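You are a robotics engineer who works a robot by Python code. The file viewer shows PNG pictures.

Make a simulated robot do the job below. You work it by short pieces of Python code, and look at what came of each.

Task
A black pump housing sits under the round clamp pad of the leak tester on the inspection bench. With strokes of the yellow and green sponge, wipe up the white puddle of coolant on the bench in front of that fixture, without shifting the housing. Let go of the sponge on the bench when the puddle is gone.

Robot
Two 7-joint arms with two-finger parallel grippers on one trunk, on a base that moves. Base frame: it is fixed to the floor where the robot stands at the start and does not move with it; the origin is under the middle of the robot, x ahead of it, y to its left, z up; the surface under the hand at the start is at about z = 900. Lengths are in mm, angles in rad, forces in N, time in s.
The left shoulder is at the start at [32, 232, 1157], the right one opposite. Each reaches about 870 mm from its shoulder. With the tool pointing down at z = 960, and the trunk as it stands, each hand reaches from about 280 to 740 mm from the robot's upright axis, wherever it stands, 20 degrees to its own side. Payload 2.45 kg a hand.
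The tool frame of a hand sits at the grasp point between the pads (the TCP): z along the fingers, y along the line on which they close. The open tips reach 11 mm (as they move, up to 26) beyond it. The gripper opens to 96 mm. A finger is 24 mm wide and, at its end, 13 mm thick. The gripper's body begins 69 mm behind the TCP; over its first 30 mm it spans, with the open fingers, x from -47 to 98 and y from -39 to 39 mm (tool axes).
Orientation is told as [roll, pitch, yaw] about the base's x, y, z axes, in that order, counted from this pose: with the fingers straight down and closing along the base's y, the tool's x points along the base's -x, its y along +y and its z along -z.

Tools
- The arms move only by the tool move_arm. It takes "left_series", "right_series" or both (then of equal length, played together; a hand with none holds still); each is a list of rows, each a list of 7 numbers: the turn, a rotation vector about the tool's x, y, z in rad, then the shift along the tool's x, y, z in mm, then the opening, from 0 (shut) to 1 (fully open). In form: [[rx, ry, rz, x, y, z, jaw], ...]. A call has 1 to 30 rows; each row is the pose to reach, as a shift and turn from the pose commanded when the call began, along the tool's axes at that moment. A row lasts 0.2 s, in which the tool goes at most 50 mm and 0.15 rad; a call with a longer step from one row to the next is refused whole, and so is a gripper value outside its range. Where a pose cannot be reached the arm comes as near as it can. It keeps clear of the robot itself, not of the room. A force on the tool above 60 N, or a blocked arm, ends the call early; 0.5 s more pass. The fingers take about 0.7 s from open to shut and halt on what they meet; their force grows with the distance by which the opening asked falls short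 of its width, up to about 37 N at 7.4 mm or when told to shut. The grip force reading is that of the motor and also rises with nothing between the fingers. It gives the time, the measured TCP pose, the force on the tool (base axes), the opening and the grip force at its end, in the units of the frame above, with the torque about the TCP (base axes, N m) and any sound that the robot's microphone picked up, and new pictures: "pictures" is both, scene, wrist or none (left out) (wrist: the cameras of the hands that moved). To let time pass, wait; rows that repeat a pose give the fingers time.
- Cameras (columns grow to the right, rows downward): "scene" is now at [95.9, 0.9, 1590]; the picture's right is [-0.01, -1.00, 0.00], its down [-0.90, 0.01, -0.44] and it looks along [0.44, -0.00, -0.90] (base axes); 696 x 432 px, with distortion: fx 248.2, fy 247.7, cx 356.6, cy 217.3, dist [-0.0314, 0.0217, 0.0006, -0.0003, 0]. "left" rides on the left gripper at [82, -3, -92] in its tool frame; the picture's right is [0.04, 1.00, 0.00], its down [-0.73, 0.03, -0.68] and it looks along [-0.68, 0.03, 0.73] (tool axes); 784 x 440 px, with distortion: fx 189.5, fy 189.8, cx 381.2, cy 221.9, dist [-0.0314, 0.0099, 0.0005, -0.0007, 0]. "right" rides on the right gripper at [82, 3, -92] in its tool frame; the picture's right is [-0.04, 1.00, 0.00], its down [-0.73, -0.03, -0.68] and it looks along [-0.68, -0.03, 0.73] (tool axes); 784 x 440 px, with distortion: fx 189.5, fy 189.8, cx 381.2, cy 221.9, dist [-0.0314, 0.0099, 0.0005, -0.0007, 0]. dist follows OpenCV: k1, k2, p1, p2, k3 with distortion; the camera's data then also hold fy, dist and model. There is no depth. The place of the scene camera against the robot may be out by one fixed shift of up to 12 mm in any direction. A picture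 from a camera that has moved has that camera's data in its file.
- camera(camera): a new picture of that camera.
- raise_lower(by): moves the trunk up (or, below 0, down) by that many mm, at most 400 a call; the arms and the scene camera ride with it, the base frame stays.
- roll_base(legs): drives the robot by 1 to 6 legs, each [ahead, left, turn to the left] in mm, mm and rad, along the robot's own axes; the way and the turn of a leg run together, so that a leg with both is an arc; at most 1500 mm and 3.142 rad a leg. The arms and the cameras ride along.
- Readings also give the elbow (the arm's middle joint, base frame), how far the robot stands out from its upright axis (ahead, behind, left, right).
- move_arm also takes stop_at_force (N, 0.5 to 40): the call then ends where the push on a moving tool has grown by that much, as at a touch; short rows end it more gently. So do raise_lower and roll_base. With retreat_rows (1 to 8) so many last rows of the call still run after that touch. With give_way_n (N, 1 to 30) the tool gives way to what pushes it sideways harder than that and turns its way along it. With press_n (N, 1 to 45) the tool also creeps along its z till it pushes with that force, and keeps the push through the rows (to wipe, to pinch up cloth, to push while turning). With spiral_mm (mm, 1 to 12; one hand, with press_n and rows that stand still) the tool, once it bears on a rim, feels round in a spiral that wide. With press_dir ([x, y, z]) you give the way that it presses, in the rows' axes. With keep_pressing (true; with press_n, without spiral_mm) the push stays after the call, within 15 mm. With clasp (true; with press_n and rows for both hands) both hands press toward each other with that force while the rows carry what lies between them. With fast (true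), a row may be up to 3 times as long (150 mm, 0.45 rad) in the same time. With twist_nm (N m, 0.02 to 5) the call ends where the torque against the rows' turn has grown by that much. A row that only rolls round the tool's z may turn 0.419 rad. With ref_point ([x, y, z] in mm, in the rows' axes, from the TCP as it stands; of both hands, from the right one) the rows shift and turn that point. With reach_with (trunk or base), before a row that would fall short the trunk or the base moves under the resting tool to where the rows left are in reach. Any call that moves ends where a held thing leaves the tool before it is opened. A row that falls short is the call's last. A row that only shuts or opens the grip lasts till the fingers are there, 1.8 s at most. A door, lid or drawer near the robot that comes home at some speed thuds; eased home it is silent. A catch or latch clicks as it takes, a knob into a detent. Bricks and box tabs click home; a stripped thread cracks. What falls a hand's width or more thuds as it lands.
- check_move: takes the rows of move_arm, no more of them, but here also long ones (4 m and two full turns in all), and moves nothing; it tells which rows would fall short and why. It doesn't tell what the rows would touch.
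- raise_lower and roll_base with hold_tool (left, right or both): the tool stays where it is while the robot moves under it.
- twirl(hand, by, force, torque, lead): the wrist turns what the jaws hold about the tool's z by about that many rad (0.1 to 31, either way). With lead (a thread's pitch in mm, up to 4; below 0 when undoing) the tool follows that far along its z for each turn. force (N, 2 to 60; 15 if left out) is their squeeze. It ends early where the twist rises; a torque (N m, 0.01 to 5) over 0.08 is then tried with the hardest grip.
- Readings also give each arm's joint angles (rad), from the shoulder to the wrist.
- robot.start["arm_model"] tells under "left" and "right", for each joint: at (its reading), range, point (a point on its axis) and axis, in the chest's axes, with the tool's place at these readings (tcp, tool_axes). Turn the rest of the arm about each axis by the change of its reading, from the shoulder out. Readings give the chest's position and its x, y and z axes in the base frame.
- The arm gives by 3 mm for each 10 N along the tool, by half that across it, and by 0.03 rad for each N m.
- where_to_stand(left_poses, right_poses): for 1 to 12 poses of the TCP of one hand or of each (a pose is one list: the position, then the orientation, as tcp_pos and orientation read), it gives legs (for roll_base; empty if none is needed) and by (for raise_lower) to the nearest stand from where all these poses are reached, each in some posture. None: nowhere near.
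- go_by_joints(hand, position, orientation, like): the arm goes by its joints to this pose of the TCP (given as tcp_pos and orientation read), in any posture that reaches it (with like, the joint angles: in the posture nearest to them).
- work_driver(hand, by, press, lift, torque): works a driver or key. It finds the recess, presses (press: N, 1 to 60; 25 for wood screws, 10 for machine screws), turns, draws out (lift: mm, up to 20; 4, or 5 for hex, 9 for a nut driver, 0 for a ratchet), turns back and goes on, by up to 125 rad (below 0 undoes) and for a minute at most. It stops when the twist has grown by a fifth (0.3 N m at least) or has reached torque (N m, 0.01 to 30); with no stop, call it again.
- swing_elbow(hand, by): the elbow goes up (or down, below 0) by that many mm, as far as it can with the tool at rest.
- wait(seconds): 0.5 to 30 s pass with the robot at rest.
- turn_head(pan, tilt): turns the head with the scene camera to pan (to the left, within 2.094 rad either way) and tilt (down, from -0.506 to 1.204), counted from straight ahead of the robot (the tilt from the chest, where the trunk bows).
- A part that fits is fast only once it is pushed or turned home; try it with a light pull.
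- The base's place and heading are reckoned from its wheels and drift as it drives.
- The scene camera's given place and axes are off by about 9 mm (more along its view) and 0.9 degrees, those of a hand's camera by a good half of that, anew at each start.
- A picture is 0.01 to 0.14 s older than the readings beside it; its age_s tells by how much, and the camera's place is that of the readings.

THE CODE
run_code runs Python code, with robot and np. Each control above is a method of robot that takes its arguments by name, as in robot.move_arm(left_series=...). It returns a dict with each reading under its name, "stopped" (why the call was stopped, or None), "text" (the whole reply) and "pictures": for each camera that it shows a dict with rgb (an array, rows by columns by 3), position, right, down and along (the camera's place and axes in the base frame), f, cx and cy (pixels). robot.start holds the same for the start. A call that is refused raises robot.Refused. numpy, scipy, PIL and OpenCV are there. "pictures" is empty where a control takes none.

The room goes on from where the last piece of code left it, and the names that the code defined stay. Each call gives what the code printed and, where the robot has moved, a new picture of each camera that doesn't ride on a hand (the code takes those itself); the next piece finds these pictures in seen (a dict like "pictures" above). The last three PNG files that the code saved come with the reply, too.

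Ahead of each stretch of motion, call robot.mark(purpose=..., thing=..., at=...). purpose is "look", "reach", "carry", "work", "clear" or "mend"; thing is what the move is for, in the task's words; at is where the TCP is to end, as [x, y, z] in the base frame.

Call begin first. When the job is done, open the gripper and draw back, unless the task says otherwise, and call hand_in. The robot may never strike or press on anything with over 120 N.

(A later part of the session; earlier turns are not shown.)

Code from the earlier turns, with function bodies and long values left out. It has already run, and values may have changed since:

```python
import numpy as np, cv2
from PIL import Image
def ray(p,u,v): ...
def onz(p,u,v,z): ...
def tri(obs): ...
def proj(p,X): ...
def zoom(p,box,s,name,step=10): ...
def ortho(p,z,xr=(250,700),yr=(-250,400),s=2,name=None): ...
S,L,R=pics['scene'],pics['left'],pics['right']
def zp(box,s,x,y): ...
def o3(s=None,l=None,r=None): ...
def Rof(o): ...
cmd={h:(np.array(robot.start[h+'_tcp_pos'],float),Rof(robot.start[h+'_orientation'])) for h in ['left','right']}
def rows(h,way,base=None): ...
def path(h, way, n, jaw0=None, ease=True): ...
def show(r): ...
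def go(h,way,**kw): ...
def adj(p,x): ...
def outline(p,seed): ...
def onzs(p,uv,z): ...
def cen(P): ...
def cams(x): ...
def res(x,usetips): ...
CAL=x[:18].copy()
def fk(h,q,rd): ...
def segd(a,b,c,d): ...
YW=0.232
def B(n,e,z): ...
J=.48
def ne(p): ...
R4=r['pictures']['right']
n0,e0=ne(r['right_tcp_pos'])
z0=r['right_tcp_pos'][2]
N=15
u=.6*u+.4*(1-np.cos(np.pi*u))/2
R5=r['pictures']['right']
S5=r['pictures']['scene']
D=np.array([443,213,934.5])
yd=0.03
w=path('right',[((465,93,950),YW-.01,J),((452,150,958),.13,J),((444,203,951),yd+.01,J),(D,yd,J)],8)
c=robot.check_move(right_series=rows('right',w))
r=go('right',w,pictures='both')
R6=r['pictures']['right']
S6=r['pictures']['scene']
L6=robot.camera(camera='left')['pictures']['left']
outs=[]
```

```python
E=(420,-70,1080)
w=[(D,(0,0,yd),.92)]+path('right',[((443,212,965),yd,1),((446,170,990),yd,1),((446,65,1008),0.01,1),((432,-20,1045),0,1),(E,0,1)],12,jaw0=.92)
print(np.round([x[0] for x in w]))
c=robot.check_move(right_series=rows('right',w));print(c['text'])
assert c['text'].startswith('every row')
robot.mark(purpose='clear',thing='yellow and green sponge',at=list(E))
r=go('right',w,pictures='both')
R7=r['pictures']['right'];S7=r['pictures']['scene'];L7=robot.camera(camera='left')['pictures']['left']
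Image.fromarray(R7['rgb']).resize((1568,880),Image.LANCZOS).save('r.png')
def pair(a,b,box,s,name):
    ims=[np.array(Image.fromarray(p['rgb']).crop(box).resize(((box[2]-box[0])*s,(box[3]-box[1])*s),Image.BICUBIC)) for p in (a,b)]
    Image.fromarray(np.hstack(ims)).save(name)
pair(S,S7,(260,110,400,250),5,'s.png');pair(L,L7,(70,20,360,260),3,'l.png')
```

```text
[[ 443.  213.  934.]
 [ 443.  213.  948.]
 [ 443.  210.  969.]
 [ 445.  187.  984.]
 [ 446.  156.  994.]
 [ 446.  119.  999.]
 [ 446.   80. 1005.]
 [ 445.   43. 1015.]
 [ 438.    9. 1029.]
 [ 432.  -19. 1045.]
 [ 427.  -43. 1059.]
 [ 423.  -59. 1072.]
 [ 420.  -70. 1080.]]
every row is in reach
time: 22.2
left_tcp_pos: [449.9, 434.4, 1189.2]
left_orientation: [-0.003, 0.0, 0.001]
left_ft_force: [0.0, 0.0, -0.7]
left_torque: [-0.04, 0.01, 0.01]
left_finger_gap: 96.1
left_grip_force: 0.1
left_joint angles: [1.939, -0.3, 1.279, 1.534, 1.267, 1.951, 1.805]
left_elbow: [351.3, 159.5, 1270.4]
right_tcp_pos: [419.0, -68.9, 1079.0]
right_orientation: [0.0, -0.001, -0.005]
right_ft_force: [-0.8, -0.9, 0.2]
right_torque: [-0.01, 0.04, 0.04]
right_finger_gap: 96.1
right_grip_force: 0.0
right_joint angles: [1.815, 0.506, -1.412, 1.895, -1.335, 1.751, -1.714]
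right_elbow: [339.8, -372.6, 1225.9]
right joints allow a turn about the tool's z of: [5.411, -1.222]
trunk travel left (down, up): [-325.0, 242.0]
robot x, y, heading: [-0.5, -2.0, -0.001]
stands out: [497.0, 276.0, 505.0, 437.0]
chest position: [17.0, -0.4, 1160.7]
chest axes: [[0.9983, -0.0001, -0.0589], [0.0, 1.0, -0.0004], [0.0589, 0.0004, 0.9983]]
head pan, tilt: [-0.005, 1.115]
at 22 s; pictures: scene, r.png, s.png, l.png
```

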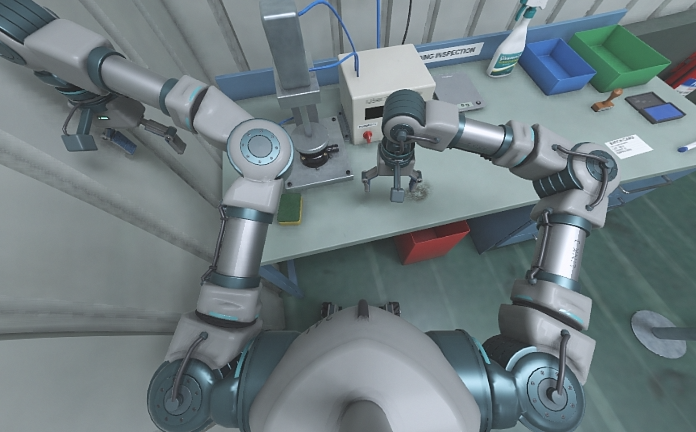

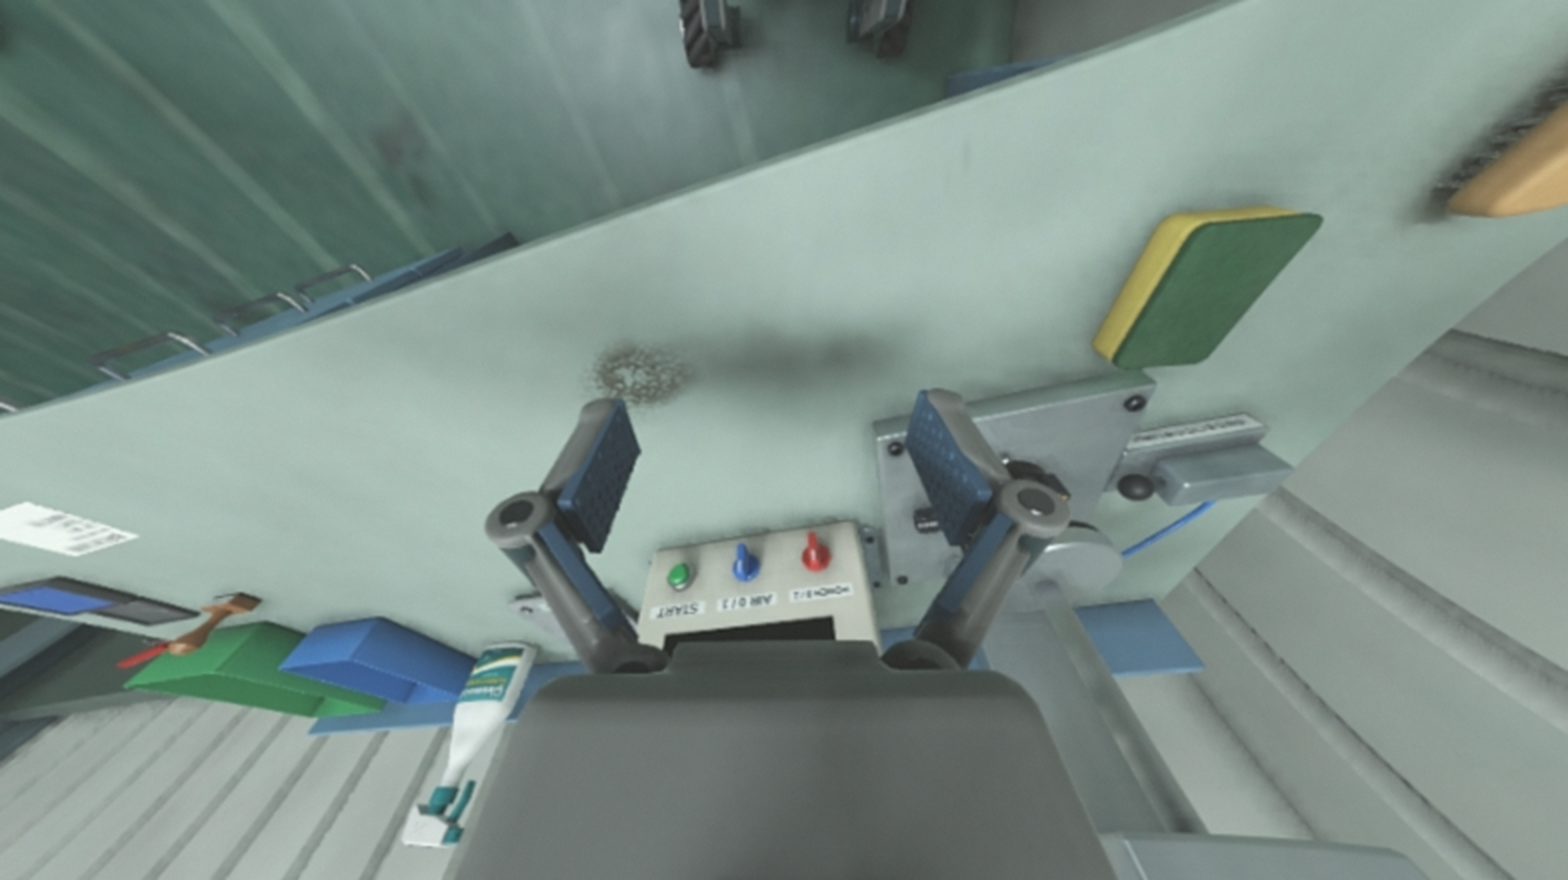

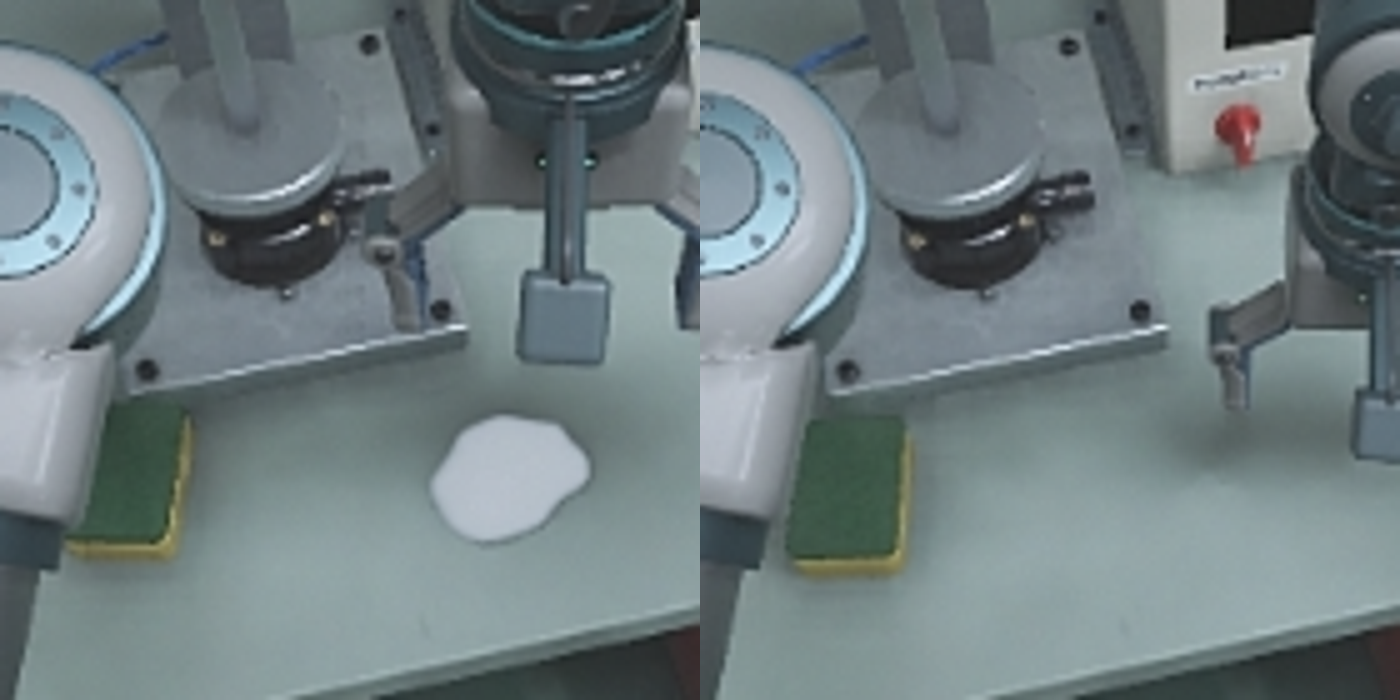

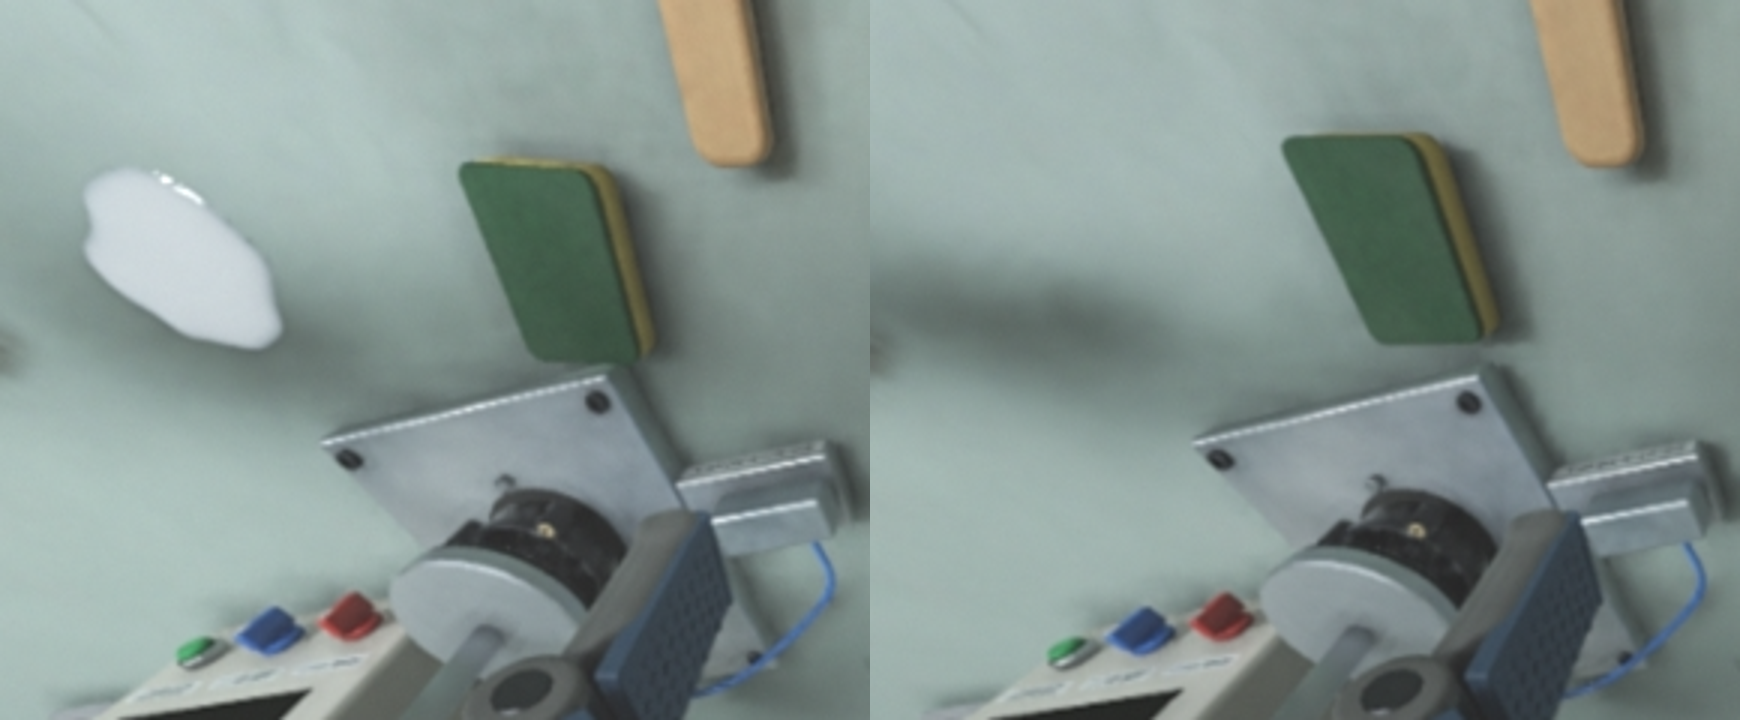

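Request:
hand_in()

```text
Handed in.
```

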